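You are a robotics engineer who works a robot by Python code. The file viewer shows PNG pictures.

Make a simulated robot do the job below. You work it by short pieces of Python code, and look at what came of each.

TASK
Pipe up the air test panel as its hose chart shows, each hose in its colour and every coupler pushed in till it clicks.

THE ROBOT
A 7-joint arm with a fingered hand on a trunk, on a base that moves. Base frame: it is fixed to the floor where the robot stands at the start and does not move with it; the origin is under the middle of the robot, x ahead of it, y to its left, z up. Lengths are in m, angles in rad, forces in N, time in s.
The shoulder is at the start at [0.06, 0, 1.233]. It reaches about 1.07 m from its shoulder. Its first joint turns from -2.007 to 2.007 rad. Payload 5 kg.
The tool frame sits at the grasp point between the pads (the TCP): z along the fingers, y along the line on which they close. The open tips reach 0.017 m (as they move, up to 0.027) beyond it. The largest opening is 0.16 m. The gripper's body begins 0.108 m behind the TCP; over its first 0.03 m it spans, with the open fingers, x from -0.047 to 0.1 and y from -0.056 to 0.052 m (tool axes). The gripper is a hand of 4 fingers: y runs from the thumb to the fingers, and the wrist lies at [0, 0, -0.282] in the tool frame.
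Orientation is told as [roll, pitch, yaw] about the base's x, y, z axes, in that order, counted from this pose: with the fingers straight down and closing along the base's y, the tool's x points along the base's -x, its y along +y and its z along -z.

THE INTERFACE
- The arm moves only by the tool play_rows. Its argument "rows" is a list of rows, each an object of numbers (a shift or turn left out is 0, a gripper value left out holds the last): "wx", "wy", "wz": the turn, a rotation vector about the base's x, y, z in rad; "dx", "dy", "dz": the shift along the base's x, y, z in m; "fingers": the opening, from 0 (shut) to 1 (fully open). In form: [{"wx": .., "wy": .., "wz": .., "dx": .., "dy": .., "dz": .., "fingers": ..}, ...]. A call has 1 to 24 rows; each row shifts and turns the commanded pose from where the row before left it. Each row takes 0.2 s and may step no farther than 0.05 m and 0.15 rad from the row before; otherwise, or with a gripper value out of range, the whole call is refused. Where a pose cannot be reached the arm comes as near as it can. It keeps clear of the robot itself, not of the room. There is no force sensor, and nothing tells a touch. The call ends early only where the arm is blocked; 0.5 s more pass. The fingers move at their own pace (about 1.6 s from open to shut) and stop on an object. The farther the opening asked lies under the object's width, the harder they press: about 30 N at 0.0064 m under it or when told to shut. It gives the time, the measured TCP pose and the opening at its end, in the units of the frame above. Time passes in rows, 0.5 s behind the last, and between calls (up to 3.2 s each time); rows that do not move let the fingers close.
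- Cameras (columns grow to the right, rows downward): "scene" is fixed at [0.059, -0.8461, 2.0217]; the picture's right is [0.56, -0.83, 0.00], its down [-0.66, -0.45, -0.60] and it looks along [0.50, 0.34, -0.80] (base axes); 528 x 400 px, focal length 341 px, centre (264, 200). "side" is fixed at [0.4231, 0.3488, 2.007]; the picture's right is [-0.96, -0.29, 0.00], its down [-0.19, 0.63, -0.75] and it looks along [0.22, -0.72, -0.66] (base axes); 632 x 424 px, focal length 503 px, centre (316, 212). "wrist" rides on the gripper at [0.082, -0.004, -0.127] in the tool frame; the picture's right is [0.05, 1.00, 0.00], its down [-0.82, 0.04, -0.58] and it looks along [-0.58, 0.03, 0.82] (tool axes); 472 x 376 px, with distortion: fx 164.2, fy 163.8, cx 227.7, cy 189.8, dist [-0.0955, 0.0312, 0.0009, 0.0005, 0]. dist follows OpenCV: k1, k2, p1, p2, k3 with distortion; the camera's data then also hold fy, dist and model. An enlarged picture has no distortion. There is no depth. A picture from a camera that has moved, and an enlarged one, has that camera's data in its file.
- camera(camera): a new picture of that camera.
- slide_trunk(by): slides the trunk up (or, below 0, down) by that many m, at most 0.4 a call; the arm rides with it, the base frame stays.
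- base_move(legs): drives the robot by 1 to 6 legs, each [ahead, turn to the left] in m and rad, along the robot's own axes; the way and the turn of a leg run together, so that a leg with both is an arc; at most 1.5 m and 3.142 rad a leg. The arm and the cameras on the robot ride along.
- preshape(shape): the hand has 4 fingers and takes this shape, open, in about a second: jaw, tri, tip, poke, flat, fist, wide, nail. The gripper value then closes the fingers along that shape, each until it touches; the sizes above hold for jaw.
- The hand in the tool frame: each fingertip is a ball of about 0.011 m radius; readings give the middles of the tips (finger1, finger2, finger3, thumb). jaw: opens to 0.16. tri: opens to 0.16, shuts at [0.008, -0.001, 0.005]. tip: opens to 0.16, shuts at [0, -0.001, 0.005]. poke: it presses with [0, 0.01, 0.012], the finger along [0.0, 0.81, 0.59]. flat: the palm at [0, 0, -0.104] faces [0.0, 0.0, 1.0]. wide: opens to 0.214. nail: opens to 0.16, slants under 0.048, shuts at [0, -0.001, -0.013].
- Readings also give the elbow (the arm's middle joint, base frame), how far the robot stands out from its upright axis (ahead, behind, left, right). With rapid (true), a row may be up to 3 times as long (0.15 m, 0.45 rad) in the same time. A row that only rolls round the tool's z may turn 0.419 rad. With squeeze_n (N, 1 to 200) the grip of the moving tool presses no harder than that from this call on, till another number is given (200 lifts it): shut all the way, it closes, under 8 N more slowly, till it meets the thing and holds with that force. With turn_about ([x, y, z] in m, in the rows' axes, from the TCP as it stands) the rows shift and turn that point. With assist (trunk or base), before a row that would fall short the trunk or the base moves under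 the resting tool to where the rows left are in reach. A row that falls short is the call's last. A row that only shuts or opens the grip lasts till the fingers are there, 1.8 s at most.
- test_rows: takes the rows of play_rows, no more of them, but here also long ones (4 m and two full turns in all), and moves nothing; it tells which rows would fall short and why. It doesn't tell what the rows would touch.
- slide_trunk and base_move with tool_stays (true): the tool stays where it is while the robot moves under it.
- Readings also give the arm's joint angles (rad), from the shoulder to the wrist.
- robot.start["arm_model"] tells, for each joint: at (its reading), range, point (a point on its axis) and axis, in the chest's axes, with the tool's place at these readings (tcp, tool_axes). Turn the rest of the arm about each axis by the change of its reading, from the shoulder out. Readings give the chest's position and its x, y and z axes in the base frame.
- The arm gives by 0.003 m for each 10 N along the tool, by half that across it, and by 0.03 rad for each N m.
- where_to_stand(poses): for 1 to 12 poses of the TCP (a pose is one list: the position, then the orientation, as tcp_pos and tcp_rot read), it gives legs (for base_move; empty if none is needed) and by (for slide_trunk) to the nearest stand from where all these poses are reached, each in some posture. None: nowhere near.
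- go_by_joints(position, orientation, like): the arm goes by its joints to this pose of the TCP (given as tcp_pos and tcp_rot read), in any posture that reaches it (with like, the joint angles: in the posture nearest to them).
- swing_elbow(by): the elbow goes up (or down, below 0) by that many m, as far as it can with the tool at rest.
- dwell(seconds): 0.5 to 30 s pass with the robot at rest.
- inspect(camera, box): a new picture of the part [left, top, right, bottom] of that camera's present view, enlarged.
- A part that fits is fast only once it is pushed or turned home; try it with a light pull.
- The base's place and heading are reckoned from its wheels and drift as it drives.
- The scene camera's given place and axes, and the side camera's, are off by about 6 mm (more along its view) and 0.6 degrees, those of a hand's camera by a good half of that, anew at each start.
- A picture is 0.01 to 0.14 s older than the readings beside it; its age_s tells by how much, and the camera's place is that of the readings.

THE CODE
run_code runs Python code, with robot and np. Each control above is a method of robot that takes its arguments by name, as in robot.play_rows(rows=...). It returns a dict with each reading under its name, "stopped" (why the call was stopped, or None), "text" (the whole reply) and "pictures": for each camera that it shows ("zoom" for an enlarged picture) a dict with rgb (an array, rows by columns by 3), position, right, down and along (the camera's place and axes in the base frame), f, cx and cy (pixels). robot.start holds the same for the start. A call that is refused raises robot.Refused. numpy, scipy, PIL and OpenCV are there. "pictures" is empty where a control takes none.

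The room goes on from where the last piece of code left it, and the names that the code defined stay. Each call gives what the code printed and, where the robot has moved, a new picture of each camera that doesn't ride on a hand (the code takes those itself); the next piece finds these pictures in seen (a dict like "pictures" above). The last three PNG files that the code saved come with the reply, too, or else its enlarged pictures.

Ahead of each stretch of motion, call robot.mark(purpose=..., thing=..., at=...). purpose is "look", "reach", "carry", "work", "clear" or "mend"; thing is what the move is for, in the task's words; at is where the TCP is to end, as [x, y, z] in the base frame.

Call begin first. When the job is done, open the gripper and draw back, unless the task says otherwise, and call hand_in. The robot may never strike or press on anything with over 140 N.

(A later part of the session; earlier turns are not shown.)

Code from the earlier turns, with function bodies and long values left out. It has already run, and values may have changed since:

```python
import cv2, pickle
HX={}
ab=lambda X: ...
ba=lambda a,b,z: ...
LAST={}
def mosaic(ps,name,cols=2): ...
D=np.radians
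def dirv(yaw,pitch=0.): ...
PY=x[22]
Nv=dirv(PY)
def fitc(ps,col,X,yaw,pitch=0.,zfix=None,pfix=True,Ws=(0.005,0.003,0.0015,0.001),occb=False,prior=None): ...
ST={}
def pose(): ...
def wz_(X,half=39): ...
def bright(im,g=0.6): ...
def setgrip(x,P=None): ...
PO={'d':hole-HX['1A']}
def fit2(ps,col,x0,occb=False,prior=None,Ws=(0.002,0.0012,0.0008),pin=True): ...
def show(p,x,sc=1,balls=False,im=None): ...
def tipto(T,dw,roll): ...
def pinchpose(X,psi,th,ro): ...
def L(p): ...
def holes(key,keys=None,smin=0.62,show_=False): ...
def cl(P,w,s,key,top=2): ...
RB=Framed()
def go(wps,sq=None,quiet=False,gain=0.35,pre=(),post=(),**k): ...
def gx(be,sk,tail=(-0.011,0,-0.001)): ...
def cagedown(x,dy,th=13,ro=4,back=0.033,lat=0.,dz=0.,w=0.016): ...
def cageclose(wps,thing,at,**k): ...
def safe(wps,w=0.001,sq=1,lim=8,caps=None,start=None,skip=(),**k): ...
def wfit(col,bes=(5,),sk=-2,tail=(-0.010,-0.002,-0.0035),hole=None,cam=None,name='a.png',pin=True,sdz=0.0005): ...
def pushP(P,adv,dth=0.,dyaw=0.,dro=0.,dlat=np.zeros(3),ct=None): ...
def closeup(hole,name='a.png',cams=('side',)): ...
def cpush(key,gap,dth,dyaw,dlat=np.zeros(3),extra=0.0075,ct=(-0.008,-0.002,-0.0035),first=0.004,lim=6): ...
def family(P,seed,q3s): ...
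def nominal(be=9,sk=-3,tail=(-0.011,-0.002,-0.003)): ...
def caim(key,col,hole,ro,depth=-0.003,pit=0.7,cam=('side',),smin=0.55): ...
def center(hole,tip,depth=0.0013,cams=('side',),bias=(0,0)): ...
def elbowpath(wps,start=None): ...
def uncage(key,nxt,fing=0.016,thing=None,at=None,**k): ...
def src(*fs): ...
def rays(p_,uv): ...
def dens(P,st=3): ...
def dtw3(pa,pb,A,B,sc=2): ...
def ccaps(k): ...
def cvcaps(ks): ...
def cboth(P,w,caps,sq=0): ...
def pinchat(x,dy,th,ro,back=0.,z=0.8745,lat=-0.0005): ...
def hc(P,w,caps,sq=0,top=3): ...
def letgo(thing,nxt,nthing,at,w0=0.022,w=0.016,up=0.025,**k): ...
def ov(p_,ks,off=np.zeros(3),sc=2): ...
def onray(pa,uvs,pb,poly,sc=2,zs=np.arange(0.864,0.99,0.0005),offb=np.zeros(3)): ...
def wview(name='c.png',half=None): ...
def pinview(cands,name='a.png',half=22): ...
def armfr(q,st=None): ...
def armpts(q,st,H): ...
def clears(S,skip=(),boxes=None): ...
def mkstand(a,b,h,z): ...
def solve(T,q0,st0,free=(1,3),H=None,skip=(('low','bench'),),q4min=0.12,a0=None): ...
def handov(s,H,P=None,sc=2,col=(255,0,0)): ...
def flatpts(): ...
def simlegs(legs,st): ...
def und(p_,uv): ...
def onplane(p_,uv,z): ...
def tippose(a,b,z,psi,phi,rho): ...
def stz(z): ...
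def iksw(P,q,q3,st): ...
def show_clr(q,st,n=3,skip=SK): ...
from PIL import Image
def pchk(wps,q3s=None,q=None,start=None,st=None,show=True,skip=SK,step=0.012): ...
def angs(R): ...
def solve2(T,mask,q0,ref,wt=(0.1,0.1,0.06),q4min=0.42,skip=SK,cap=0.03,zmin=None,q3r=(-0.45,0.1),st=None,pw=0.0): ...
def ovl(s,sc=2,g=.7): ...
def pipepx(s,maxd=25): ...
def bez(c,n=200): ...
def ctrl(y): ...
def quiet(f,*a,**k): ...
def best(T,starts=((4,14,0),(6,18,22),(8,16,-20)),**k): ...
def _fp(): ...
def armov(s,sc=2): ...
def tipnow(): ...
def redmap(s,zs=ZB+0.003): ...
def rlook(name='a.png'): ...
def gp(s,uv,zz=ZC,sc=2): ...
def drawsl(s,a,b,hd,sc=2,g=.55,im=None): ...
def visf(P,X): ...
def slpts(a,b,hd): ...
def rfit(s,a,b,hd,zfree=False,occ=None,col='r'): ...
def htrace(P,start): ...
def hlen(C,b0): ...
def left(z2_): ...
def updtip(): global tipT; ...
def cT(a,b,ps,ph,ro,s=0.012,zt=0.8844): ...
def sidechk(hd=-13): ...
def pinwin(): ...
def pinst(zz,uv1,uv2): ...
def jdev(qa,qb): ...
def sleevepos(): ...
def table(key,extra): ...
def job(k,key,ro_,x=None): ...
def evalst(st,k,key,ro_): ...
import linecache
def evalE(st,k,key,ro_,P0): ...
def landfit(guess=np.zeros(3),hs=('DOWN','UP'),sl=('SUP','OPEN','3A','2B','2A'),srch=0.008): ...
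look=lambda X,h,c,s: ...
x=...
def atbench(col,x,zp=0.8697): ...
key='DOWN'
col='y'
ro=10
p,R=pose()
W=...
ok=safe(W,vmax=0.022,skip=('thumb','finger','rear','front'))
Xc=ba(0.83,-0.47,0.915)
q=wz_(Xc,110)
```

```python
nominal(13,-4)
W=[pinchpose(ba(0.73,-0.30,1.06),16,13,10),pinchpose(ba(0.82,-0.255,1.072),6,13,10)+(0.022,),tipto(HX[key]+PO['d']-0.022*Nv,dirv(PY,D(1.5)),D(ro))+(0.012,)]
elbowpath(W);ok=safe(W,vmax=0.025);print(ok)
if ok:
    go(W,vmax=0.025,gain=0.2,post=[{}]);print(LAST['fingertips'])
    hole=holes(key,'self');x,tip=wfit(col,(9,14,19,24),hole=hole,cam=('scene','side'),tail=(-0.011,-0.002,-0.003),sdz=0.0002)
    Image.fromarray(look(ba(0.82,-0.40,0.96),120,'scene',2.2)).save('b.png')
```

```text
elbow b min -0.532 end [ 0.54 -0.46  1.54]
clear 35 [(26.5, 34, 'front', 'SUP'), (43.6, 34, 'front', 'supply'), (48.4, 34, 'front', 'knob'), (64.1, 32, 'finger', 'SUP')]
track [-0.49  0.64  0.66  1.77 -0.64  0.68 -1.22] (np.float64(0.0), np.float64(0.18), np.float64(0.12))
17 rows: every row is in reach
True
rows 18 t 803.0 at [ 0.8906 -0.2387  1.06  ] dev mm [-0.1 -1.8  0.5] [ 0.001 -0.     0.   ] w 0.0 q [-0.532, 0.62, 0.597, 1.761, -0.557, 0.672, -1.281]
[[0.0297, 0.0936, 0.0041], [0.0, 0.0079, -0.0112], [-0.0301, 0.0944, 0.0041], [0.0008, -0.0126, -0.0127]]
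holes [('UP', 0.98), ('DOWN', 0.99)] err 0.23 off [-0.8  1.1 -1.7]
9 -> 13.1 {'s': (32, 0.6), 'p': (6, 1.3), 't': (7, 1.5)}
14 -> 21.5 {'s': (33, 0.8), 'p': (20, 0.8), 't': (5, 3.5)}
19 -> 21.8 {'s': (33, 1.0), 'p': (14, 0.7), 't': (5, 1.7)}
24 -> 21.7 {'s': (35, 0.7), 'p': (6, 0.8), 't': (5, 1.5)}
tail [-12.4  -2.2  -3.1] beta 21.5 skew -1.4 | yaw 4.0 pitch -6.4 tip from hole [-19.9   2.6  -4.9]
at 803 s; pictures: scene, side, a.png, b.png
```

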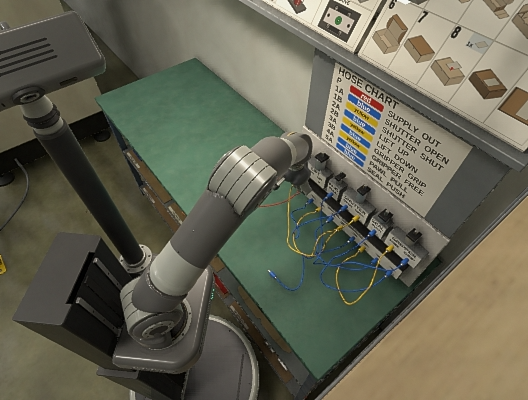

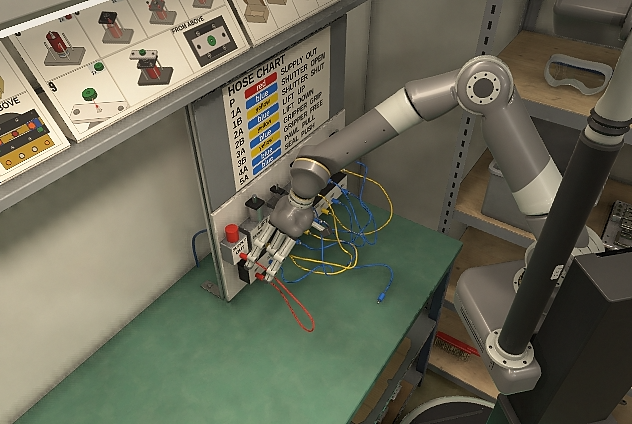

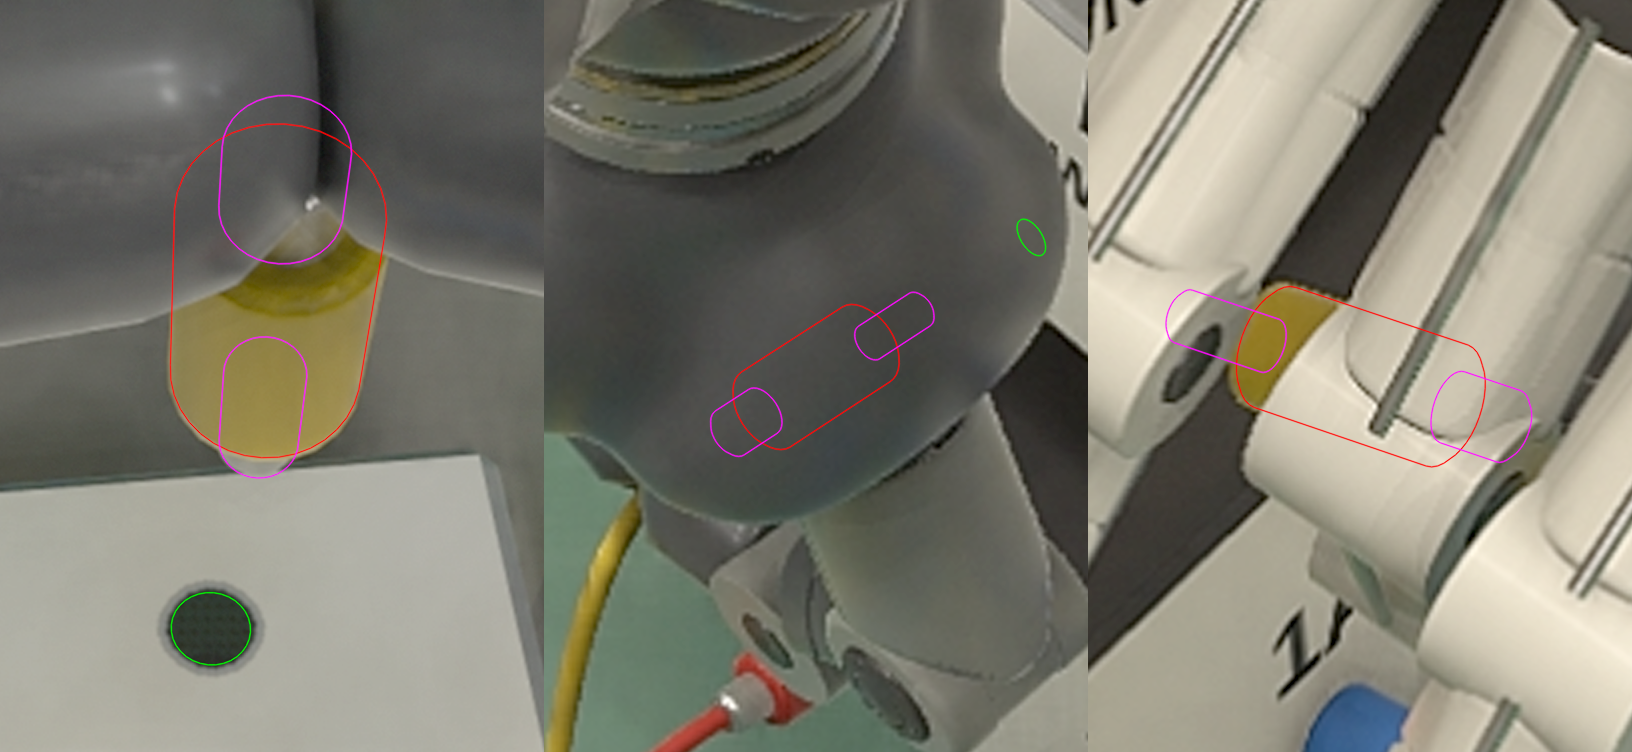

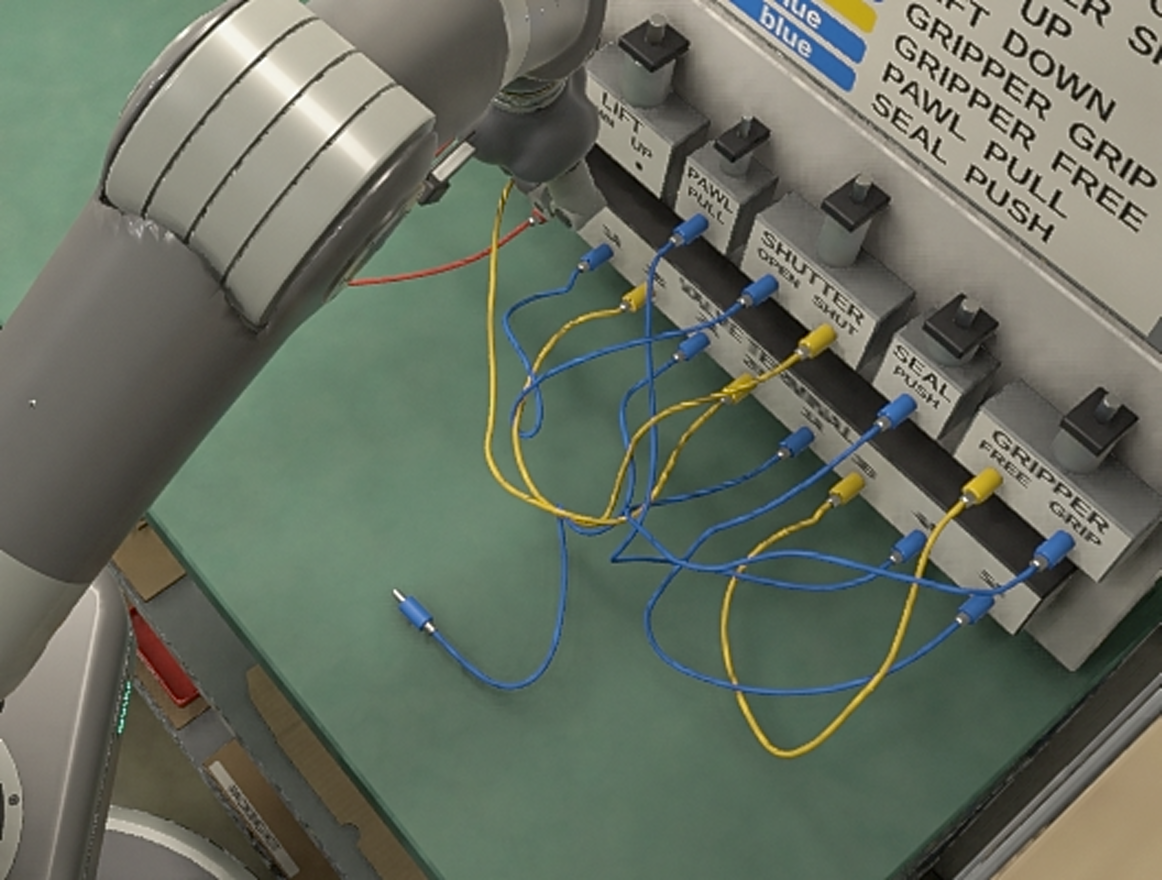

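```python
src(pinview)
pinview([x])
setgrip(x)
for ro_ in(6,10,14,18):
    P=tipto(hole+0.0013*Nv,dirv(PY,D(0.7)),D(ro_));print(ro_,cl(P,0.001,1,key,2),cl(pushP(P,0.0137,-3,5,0,ba(0,0,0.001),(-0.008,-0.002,-0.0035)),0.001,1,key,3))
```

```text
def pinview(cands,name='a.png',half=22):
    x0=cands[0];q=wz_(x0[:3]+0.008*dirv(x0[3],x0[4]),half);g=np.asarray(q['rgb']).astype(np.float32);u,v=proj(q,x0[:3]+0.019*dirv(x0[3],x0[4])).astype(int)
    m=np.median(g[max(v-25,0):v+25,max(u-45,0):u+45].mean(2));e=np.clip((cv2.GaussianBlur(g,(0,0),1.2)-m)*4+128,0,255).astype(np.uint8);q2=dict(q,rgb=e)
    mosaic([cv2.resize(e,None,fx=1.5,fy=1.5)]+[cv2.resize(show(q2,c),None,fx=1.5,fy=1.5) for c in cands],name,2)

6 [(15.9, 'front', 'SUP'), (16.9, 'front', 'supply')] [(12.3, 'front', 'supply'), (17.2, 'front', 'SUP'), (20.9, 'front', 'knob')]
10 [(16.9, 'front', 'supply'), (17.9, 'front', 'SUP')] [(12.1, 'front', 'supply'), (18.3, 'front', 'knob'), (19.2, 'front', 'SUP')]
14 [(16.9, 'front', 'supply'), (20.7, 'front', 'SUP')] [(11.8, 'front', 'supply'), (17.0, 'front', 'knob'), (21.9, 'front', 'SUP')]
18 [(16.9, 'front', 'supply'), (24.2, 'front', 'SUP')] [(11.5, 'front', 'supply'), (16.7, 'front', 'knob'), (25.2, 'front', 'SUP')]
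at 803 s; pictures: a.png
```

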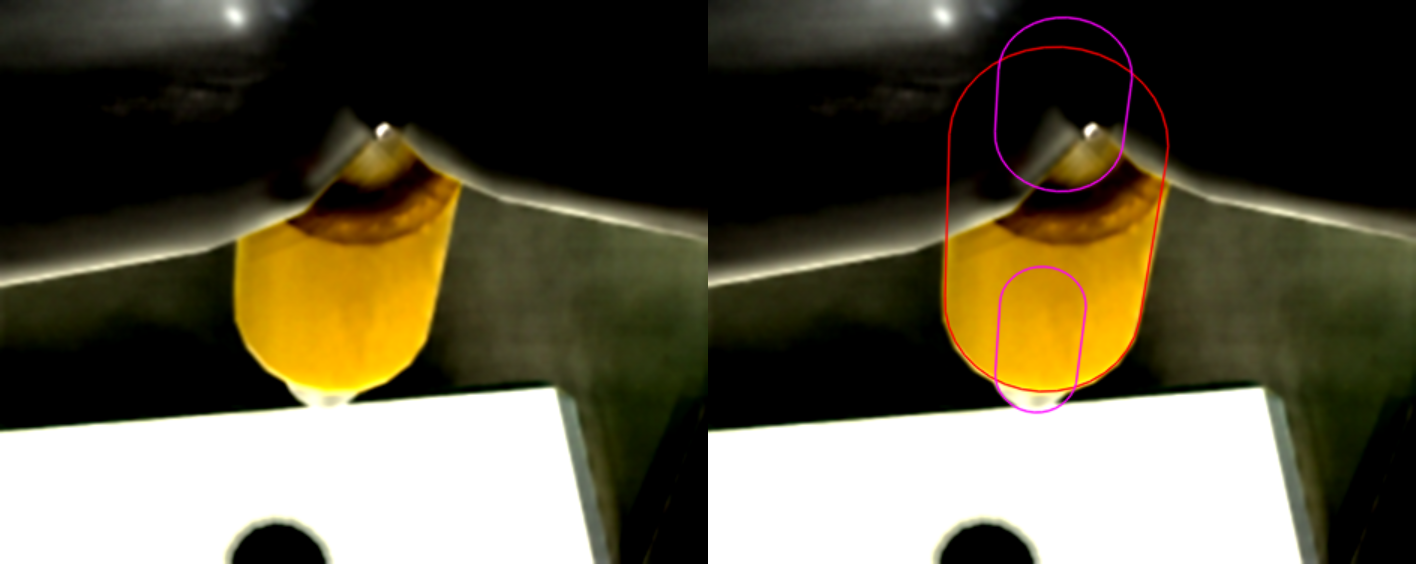

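```python
ro=12;setgrip(x);x,hole,tip=caim(key,col,hole,ro,depth=-0.004,cam=('side',),smin=0.5)
```

```text
[(19.6, 'front', 'SUP'), (22.2, 'front', 'supply')]
rows 5 t 804.3 at [ 0.9071 -0.2372  1.0582] dev mm [-0.5 -1.3 -0.1] [ 0.002 -0.004 -0.003] w 0.0 q [-0.572, 0.586, 0.529, 1.84, -0.548, 0.435, -1.091]
holes [('UP', 0.77), ('DOWN', 0.6)] err 0.01 off [-0.4  0.7 -1. ]
21.466200404263414 -> 22.1 {'s': (38, 0.4), 'p': (17, 0.3), 't': (4, 2.1)}
tail [-13.   -2.1  -3.1] beta 22.1 skew -2.9 | yaw -1.3 pitch -0.2 tip from hole [-3.8 -0.5 -1.2]
at 804 s; pictures: scene, side, a.png
```

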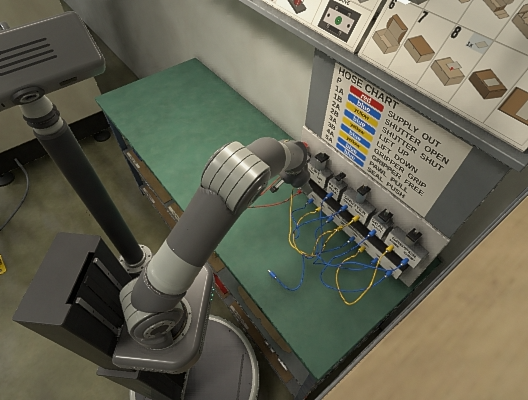

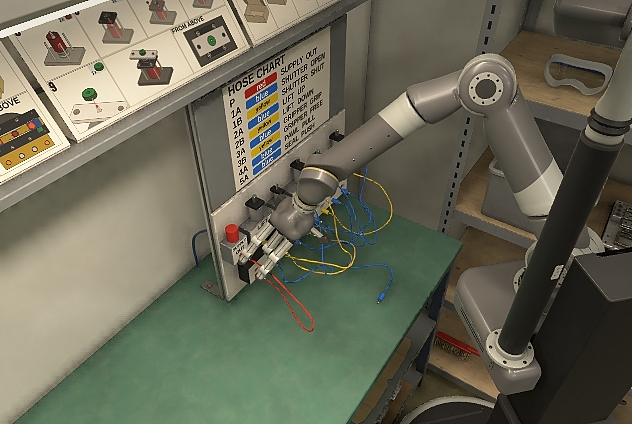

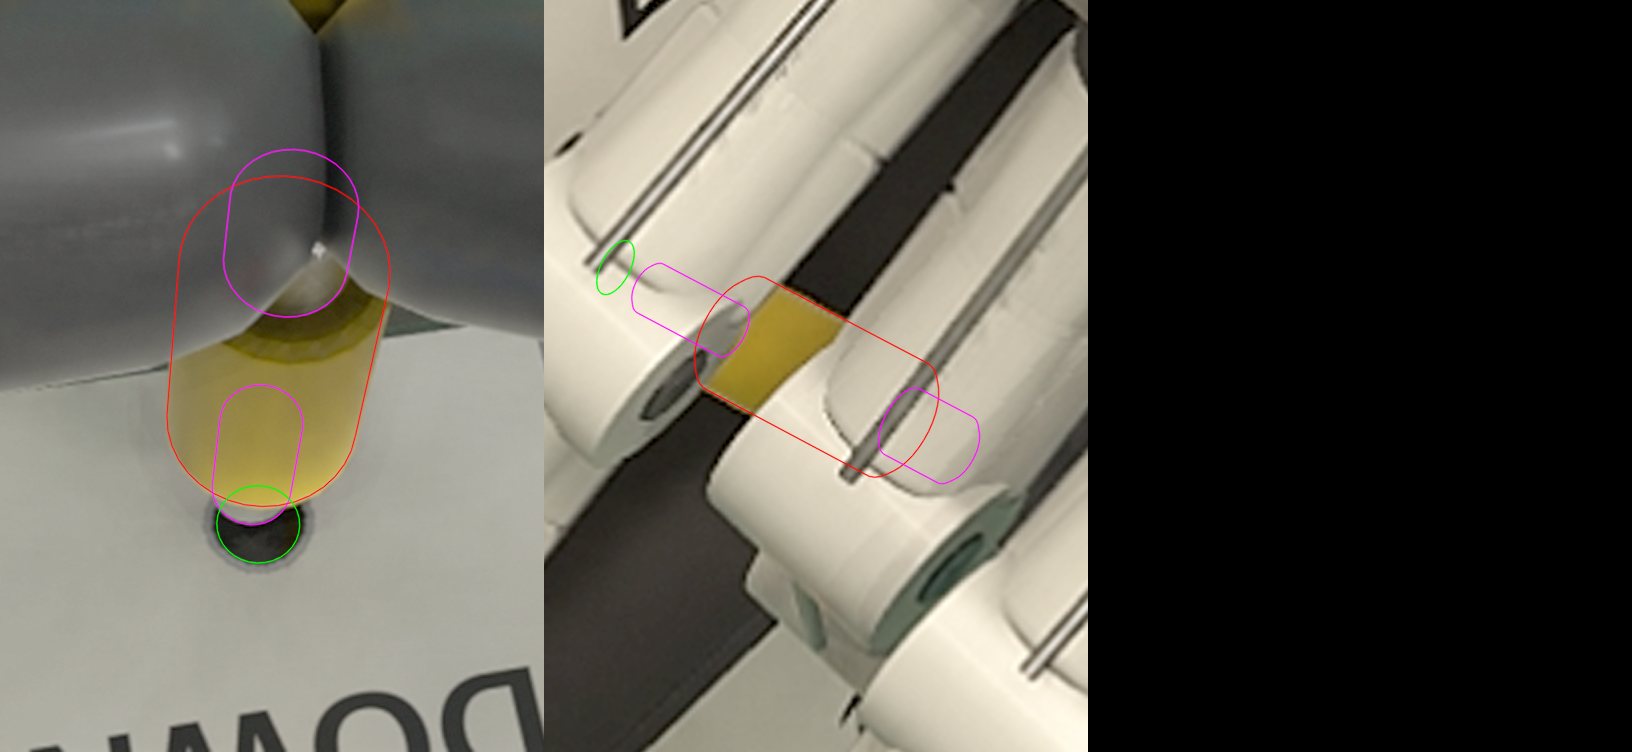

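```python
setgrip(x);center(hole,tip)
```

```text
rows 5 t 805.4 at [ 0.9123 -0.2367  1.0594] dev mm [ 0.6 -0.3 -0.9] [ 0.002 -0.001 -0.003] w 0.0 q [-0.576, 0.599, 0.529, 1.819, -0.552, 0.449, -1.1]
at 805 s; pictures: scene, side, a.png
```

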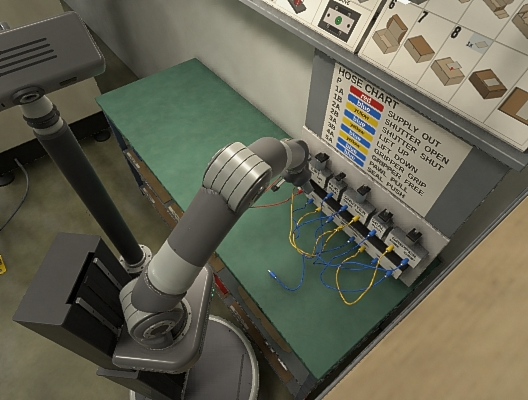

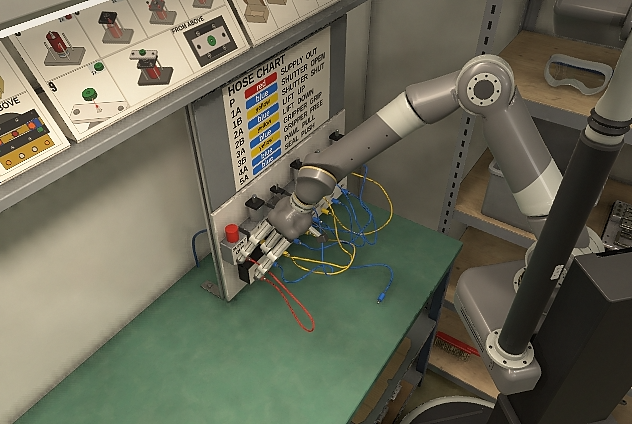

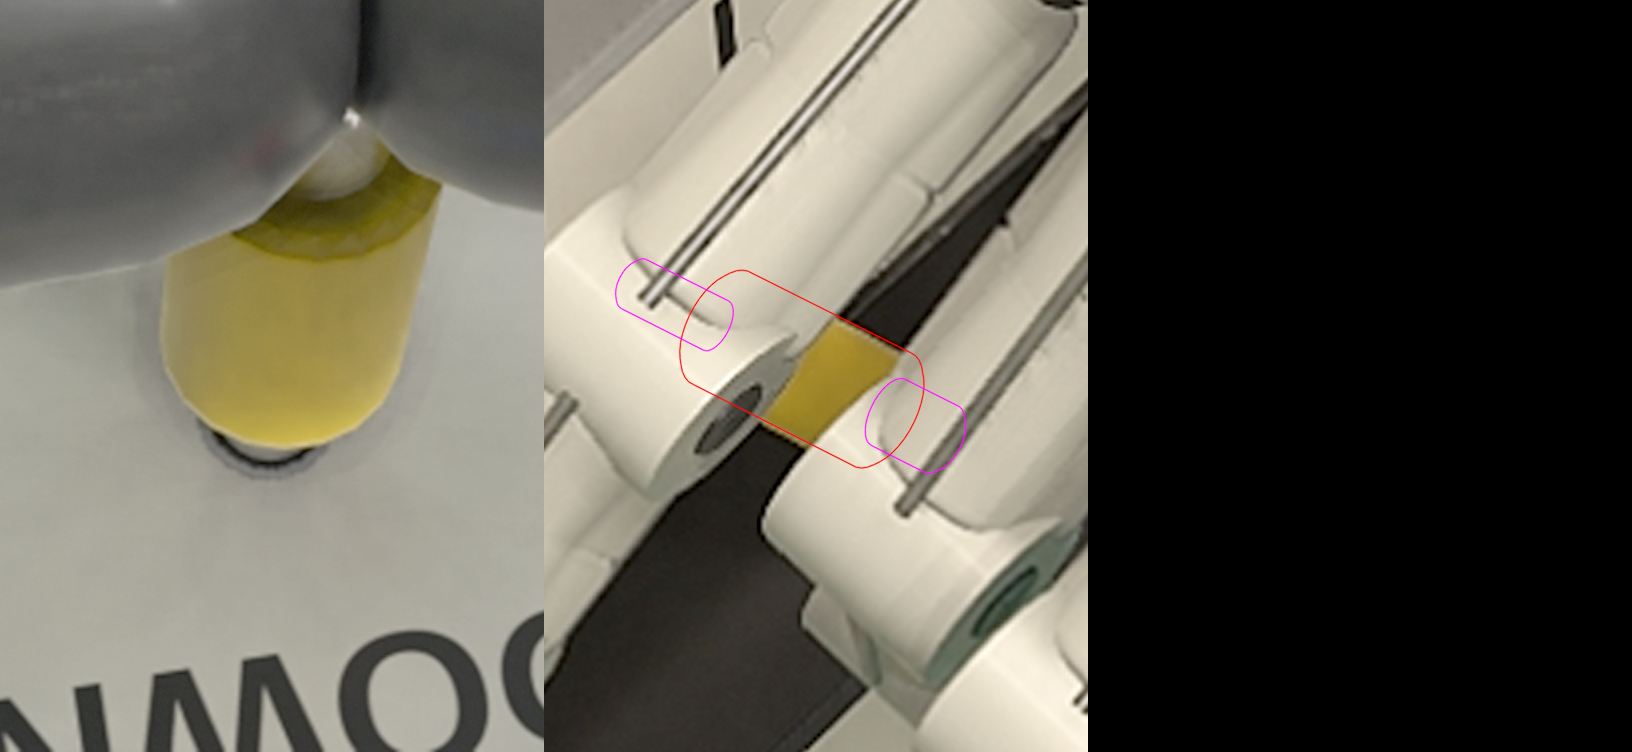

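```python
ok=cpush(key,0.0107,-4,5,ba(0,0,0.001),extra=0.009)
```

```text
[[(15.6, 'front', 'supply'), (20.9, 'front', 'SUP')], [(17.5, 'front', 'supply'), (21.4, 'front', 'SUP')], [(12.6, 'front', 'supply'), (17.5, 'front', 'knob')]]
rows 9 t 807.7 at [ 0.9313 -0.2374  1.0609] dev mm [-9.2  0.3 -0. ] [ 0.003  0.001 -0.006] w 0.0 q [-0.501, 0.686, 0.627, 1.691, -0.555, 0.635, -1.326]
[[0.0297, 0.0936, 0.0041], [0.0, 0.0079, -0.0112], [-0.0301, 0.0944, 0.0041], [0.0007, -0.011, -0.0126]]
at 808 s; pictures: scene, side, a.png
```

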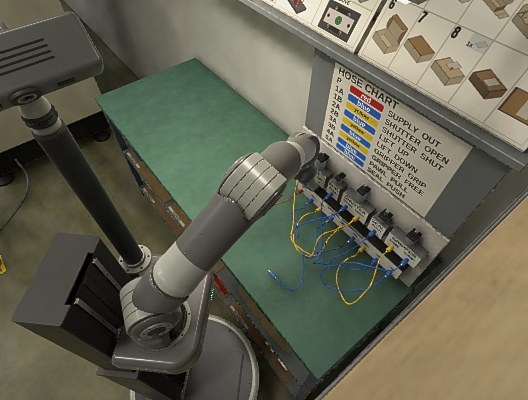

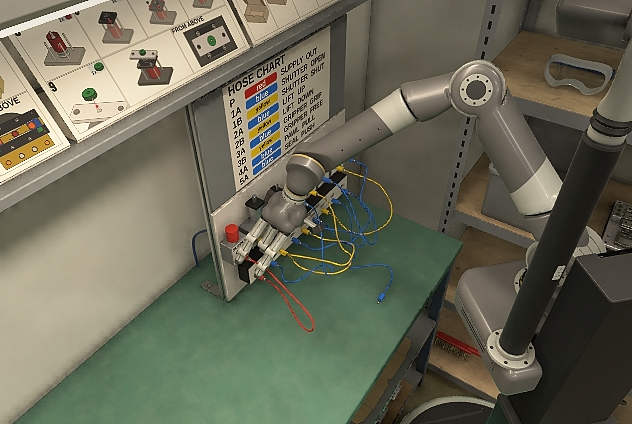

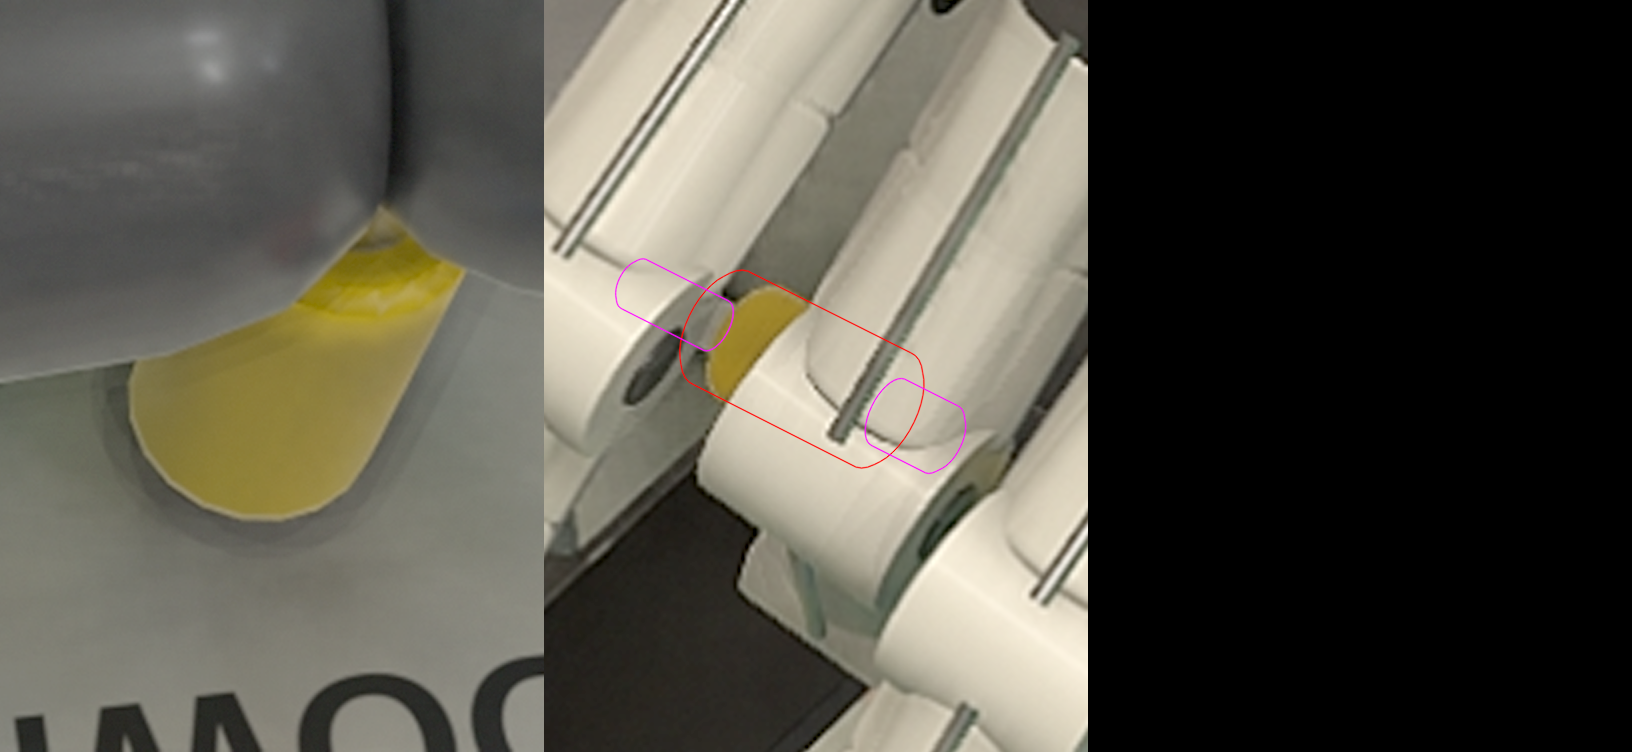

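```python
print(np.round(ab(ST['meas'][0]),4),cl(ST['meas'],0.001,1,key,5))
Xc=HX['DOWN']+ba(-0.02,0.03,0.02)
Image.fromarray(look(Xc,53,'side',2.2)).save('a.png')
Image.fromarray(look(HX['DOWN']+ba(-0.03,0,0.03),44,'scene',2.2)).save('b.png')
q=wz_(HX['DOWN']+ba(-0.02,0.02,0.0),130);Image.fromarray(cv2.resize(bright(q['rgb'],.6),None,fx=2.6,fy=2.6,interpolation=cv2.INTER_CUBIC)).save('c.png')
```

```text
[ 0.9221 -0.2372  1.0609] [(15.2, 'front', 'supply'), (20.1, 'front', 'knob'), (21.6, 'front', 'SUP'), (27.0, 'palm', 'cl'), (29.4, 'thumb', 'lift')]
at 808 s; pictures: a.png, b.png, c.png
```

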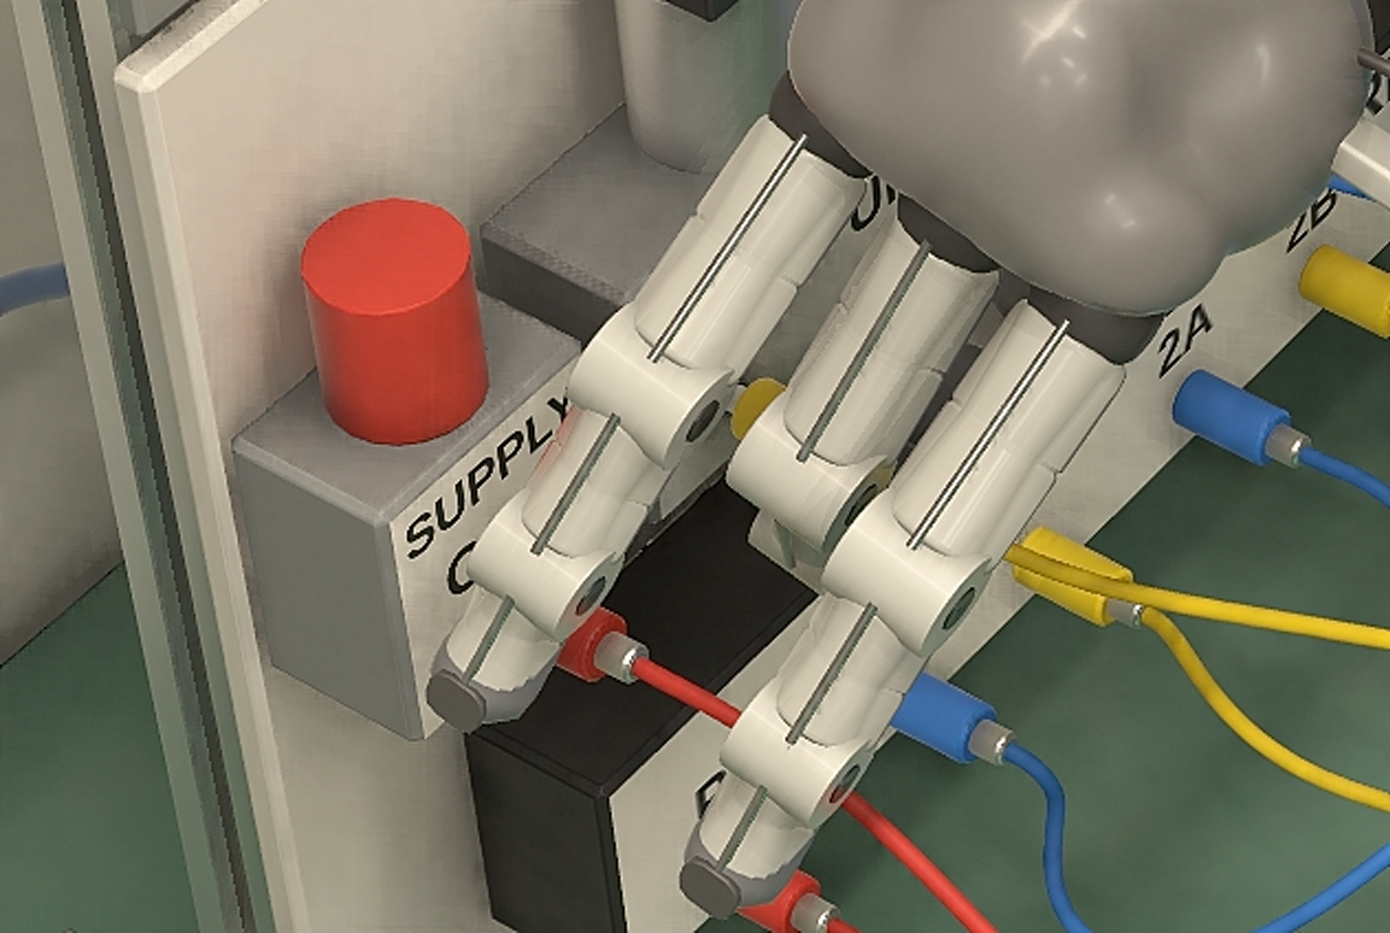

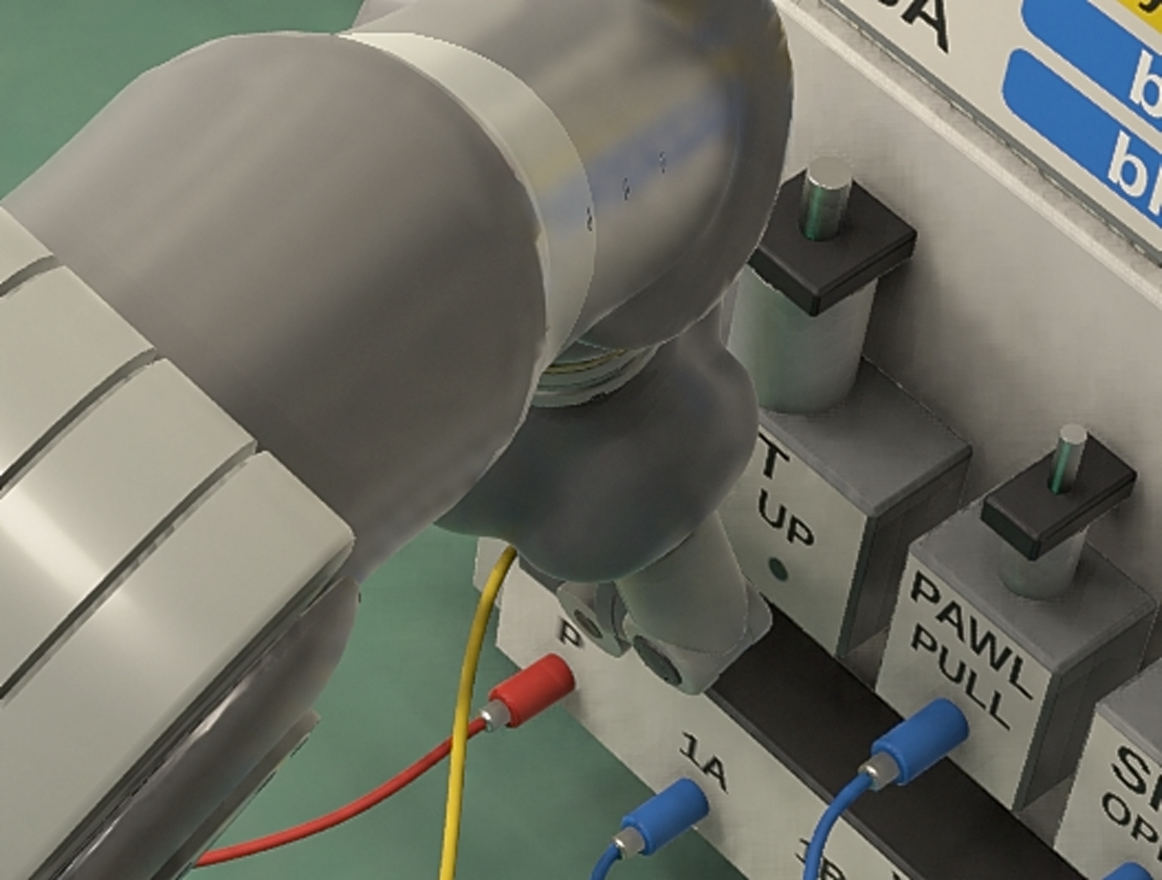

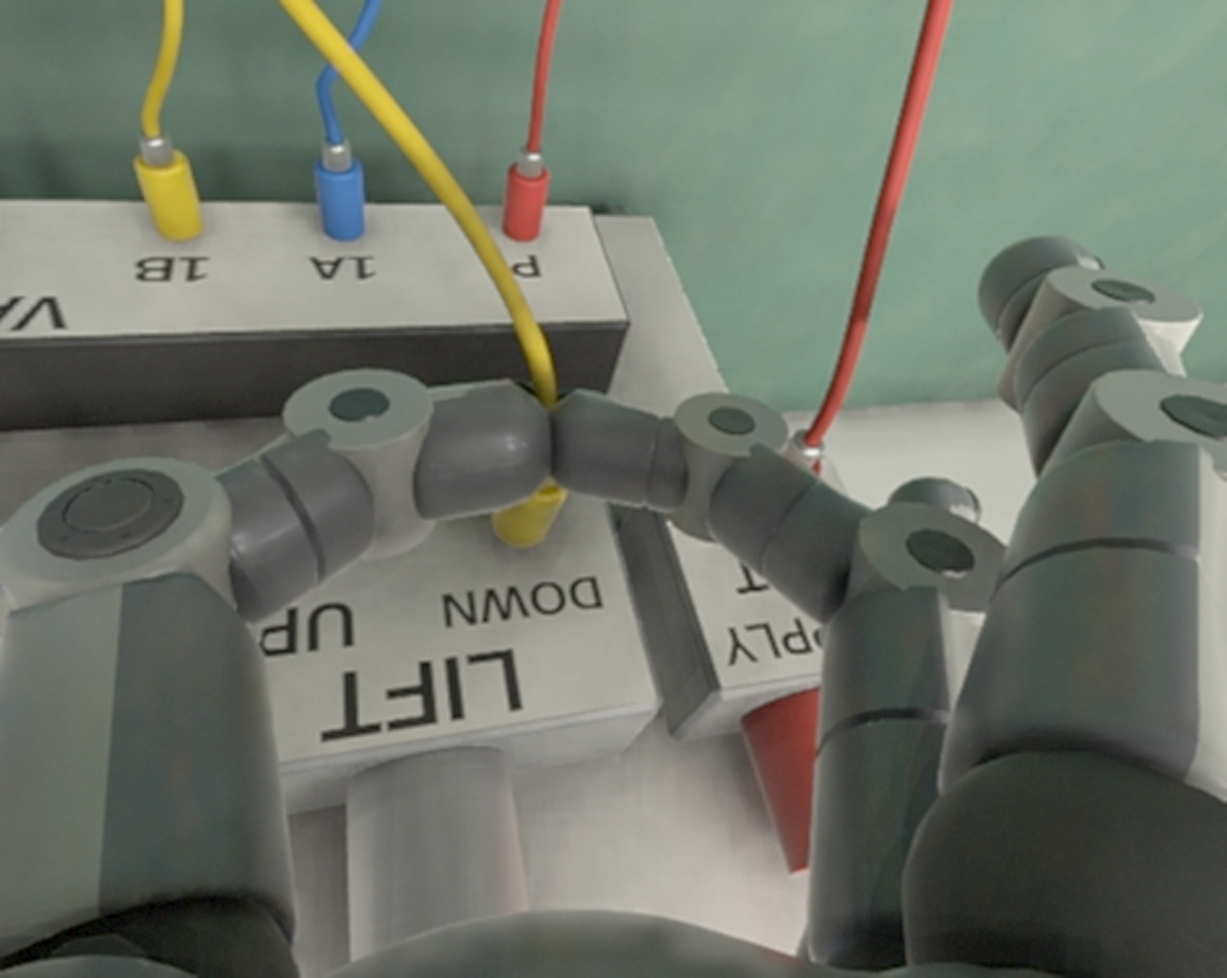

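```python
cmd0=ST['cmd'];ST['cmd']=ST['meas'];p,R=pose()
X=HX[key]+PO['d']-0.016*Nv;q=wz_(X,30)
for b0 in(14,18,22):
    x0=gx(b0,-8,(-0.009,-0.002,-0.003))
    tz=lambda y:((R.T@(y[:3]-0.02*dirv(y[3],y[4])-p))[2]+0.003)/0.0005
    pin=lambda y:(ab(y[:3]+0.016*dirv(y[3],y[4])-(HX[key]+PO['d']))[[0]])/0.001
    y,n,e=fitc([q],'y',x0[:3],x0[3],x0[4],occb=True,pfix=False,Ws=(0.004,0.002,0.001),prior=lambda y:[tz(y),(y[4]-x0[4])/0.02])
    dt=R.T@dirv(y[3],y[4]);cc=R.T@(y[:3]-p)
    print(np.round(1000*ab(y[:3]-HX[key]-PO['d']),1),np.round(np.degrees([y[3]-PY,y[4]]),1),n,round(e,2),'tail',np.round(1000*(cc-0.02*dt),1),'skew',round(np.degrees(np.arcsin(dt[1])),1),'beta',round(np.degrees(np.arctan2(dt[2],-dt[0])),1))
mosaic([bright(show(q,y,2),.6)],'a.png',1);ST['cmd']=cmd0
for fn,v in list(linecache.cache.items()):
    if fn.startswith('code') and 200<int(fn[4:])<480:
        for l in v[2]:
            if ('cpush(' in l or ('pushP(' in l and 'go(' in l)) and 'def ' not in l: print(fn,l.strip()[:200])
```

```text
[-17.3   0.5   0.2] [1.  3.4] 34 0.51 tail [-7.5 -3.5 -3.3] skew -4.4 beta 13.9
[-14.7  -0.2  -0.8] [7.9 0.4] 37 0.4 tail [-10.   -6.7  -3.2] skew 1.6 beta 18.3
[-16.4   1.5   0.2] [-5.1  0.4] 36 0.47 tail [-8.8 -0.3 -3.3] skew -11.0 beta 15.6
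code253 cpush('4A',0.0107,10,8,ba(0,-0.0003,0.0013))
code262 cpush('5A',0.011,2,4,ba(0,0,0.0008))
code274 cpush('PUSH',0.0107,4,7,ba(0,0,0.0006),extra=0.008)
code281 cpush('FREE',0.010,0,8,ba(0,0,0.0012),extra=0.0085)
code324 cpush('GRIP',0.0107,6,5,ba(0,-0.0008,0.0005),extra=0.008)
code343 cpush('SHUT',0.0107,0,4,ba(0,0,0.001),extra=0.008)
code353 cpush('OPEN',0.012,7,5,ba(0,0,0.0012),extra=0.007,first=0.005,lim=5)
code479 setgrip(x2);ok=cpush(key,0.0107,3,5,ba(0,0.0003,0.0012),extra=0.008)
at 808 s; pictures: a.png
```

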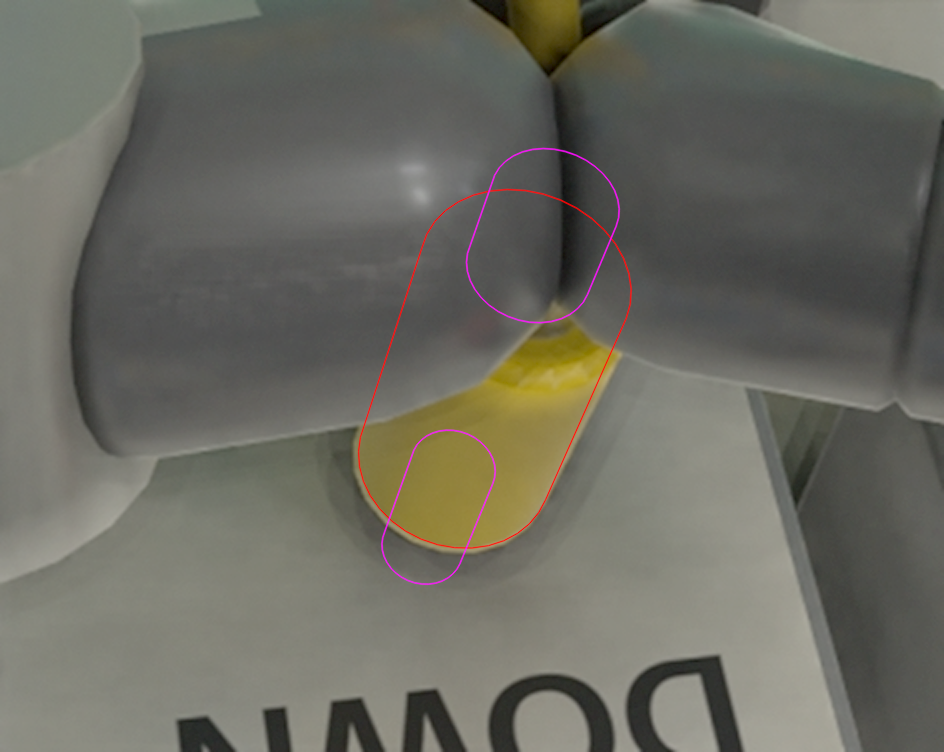

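```python
p,R=pose();RB.mark(purpose='work',thing='coupler into socket LIFT DOWN (straighten it)',at=L(p+ba(-0.001,-0.003,0)))
go([(p+ba(-0.0075,-0.0008,0),R,0.004),(p+ba(-0.0075,-0.003,0),R,0.002)],gain=0,ease=False,post=[{}]);print(LAST['fingertips']);closeup(HX[key]+PO['d'])
```

```text
rows 4 t 809.0 at [ 0.9238 -0.2404  1.0609] dev mm [-2.3 -0.4  1.4] [ 0.004 -0.003 -0.007] w 0.0 q [-0.489, 0.675, 0.632, 1.707, -0.552, 0.627, -1.328]
[[0.0292, 0.1094, -0.0039], [0.0, 0.0079, -0.0112], [-0.0305, 0.1092, -0.0027], [0.0002, -0.0122, -0.0131]]
at 809 s; pictures: scene, side, a.png
```

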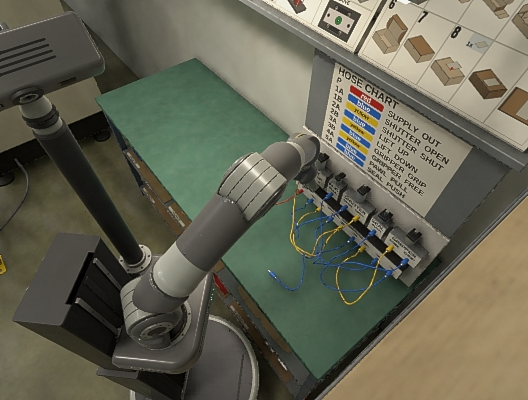

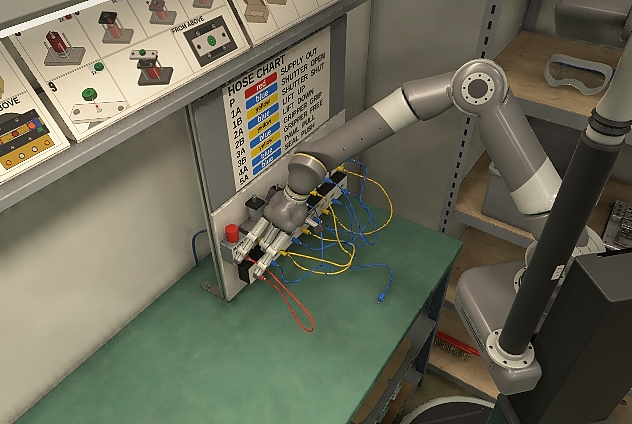

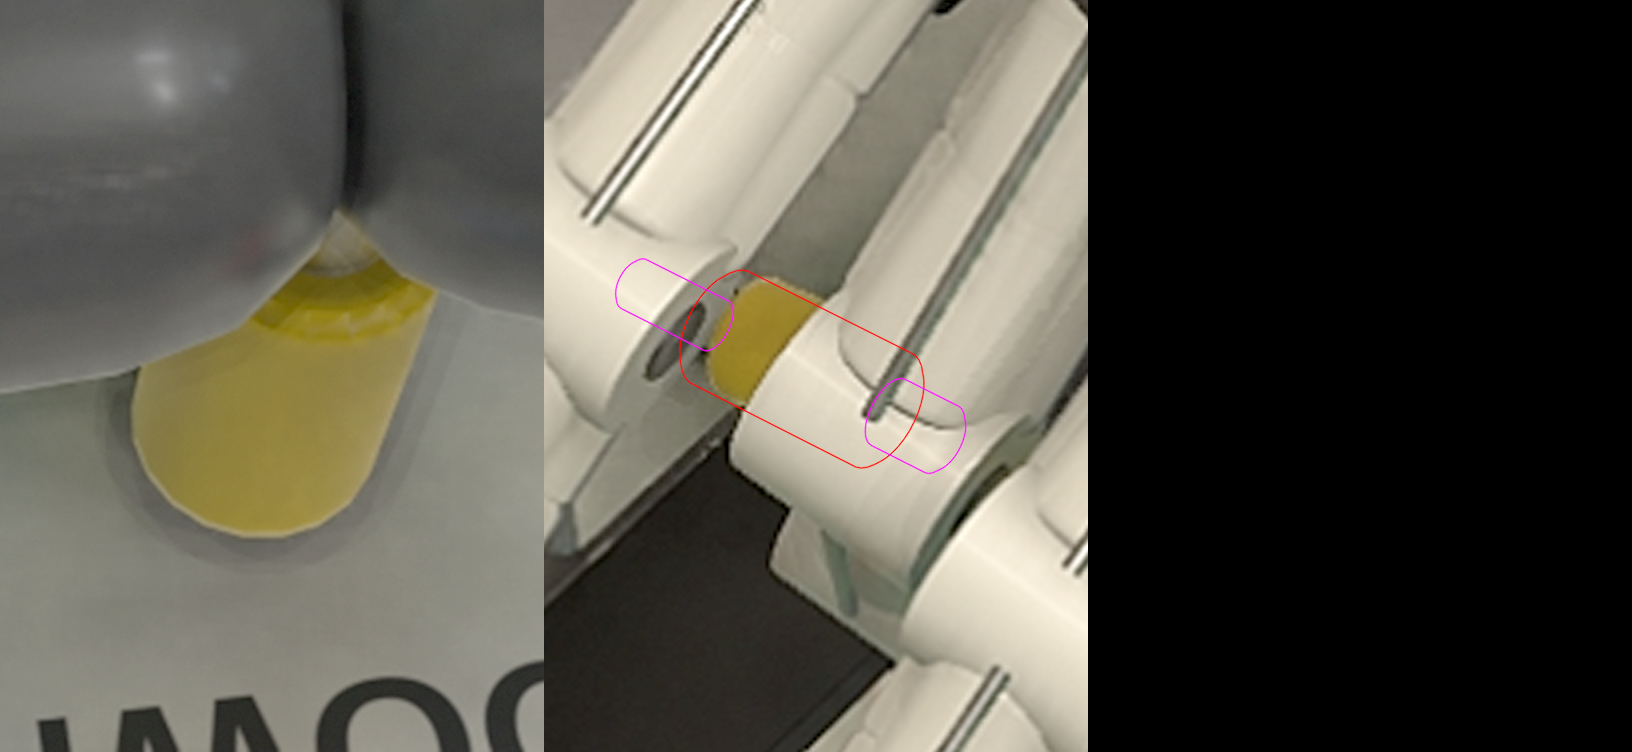

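```python
p,R=pose();go([(p+ba(0.003,-0.0005,-0.0003),R,0.002),(p+ba(0.0078,-0.0005,-0.0003),R,0.003)],gain=0,ease=False,post=[{}]);print(LAST['fingertips']);closeup(HX[key]+PO['d'])
```

```text
rows 5 t 810.5 at [ 0.9316 -0.2409  1.0606] dev mm [-5.3 -2.4 -0.2] [ 0.004  0.002 -0.007] w 0.0 q [-0.49, 0.691, 0.628, 1.686, -0.555, 0.639, -1.339]
[[0.0295, 0.0966, 0.004], [0.0, 0.0079, -0.0112], [-0.0302, 0.0963, 0.0037], [0.0, -0.0112, -0.0131]]
at 810 s; pictures: scene, side, a.png
```

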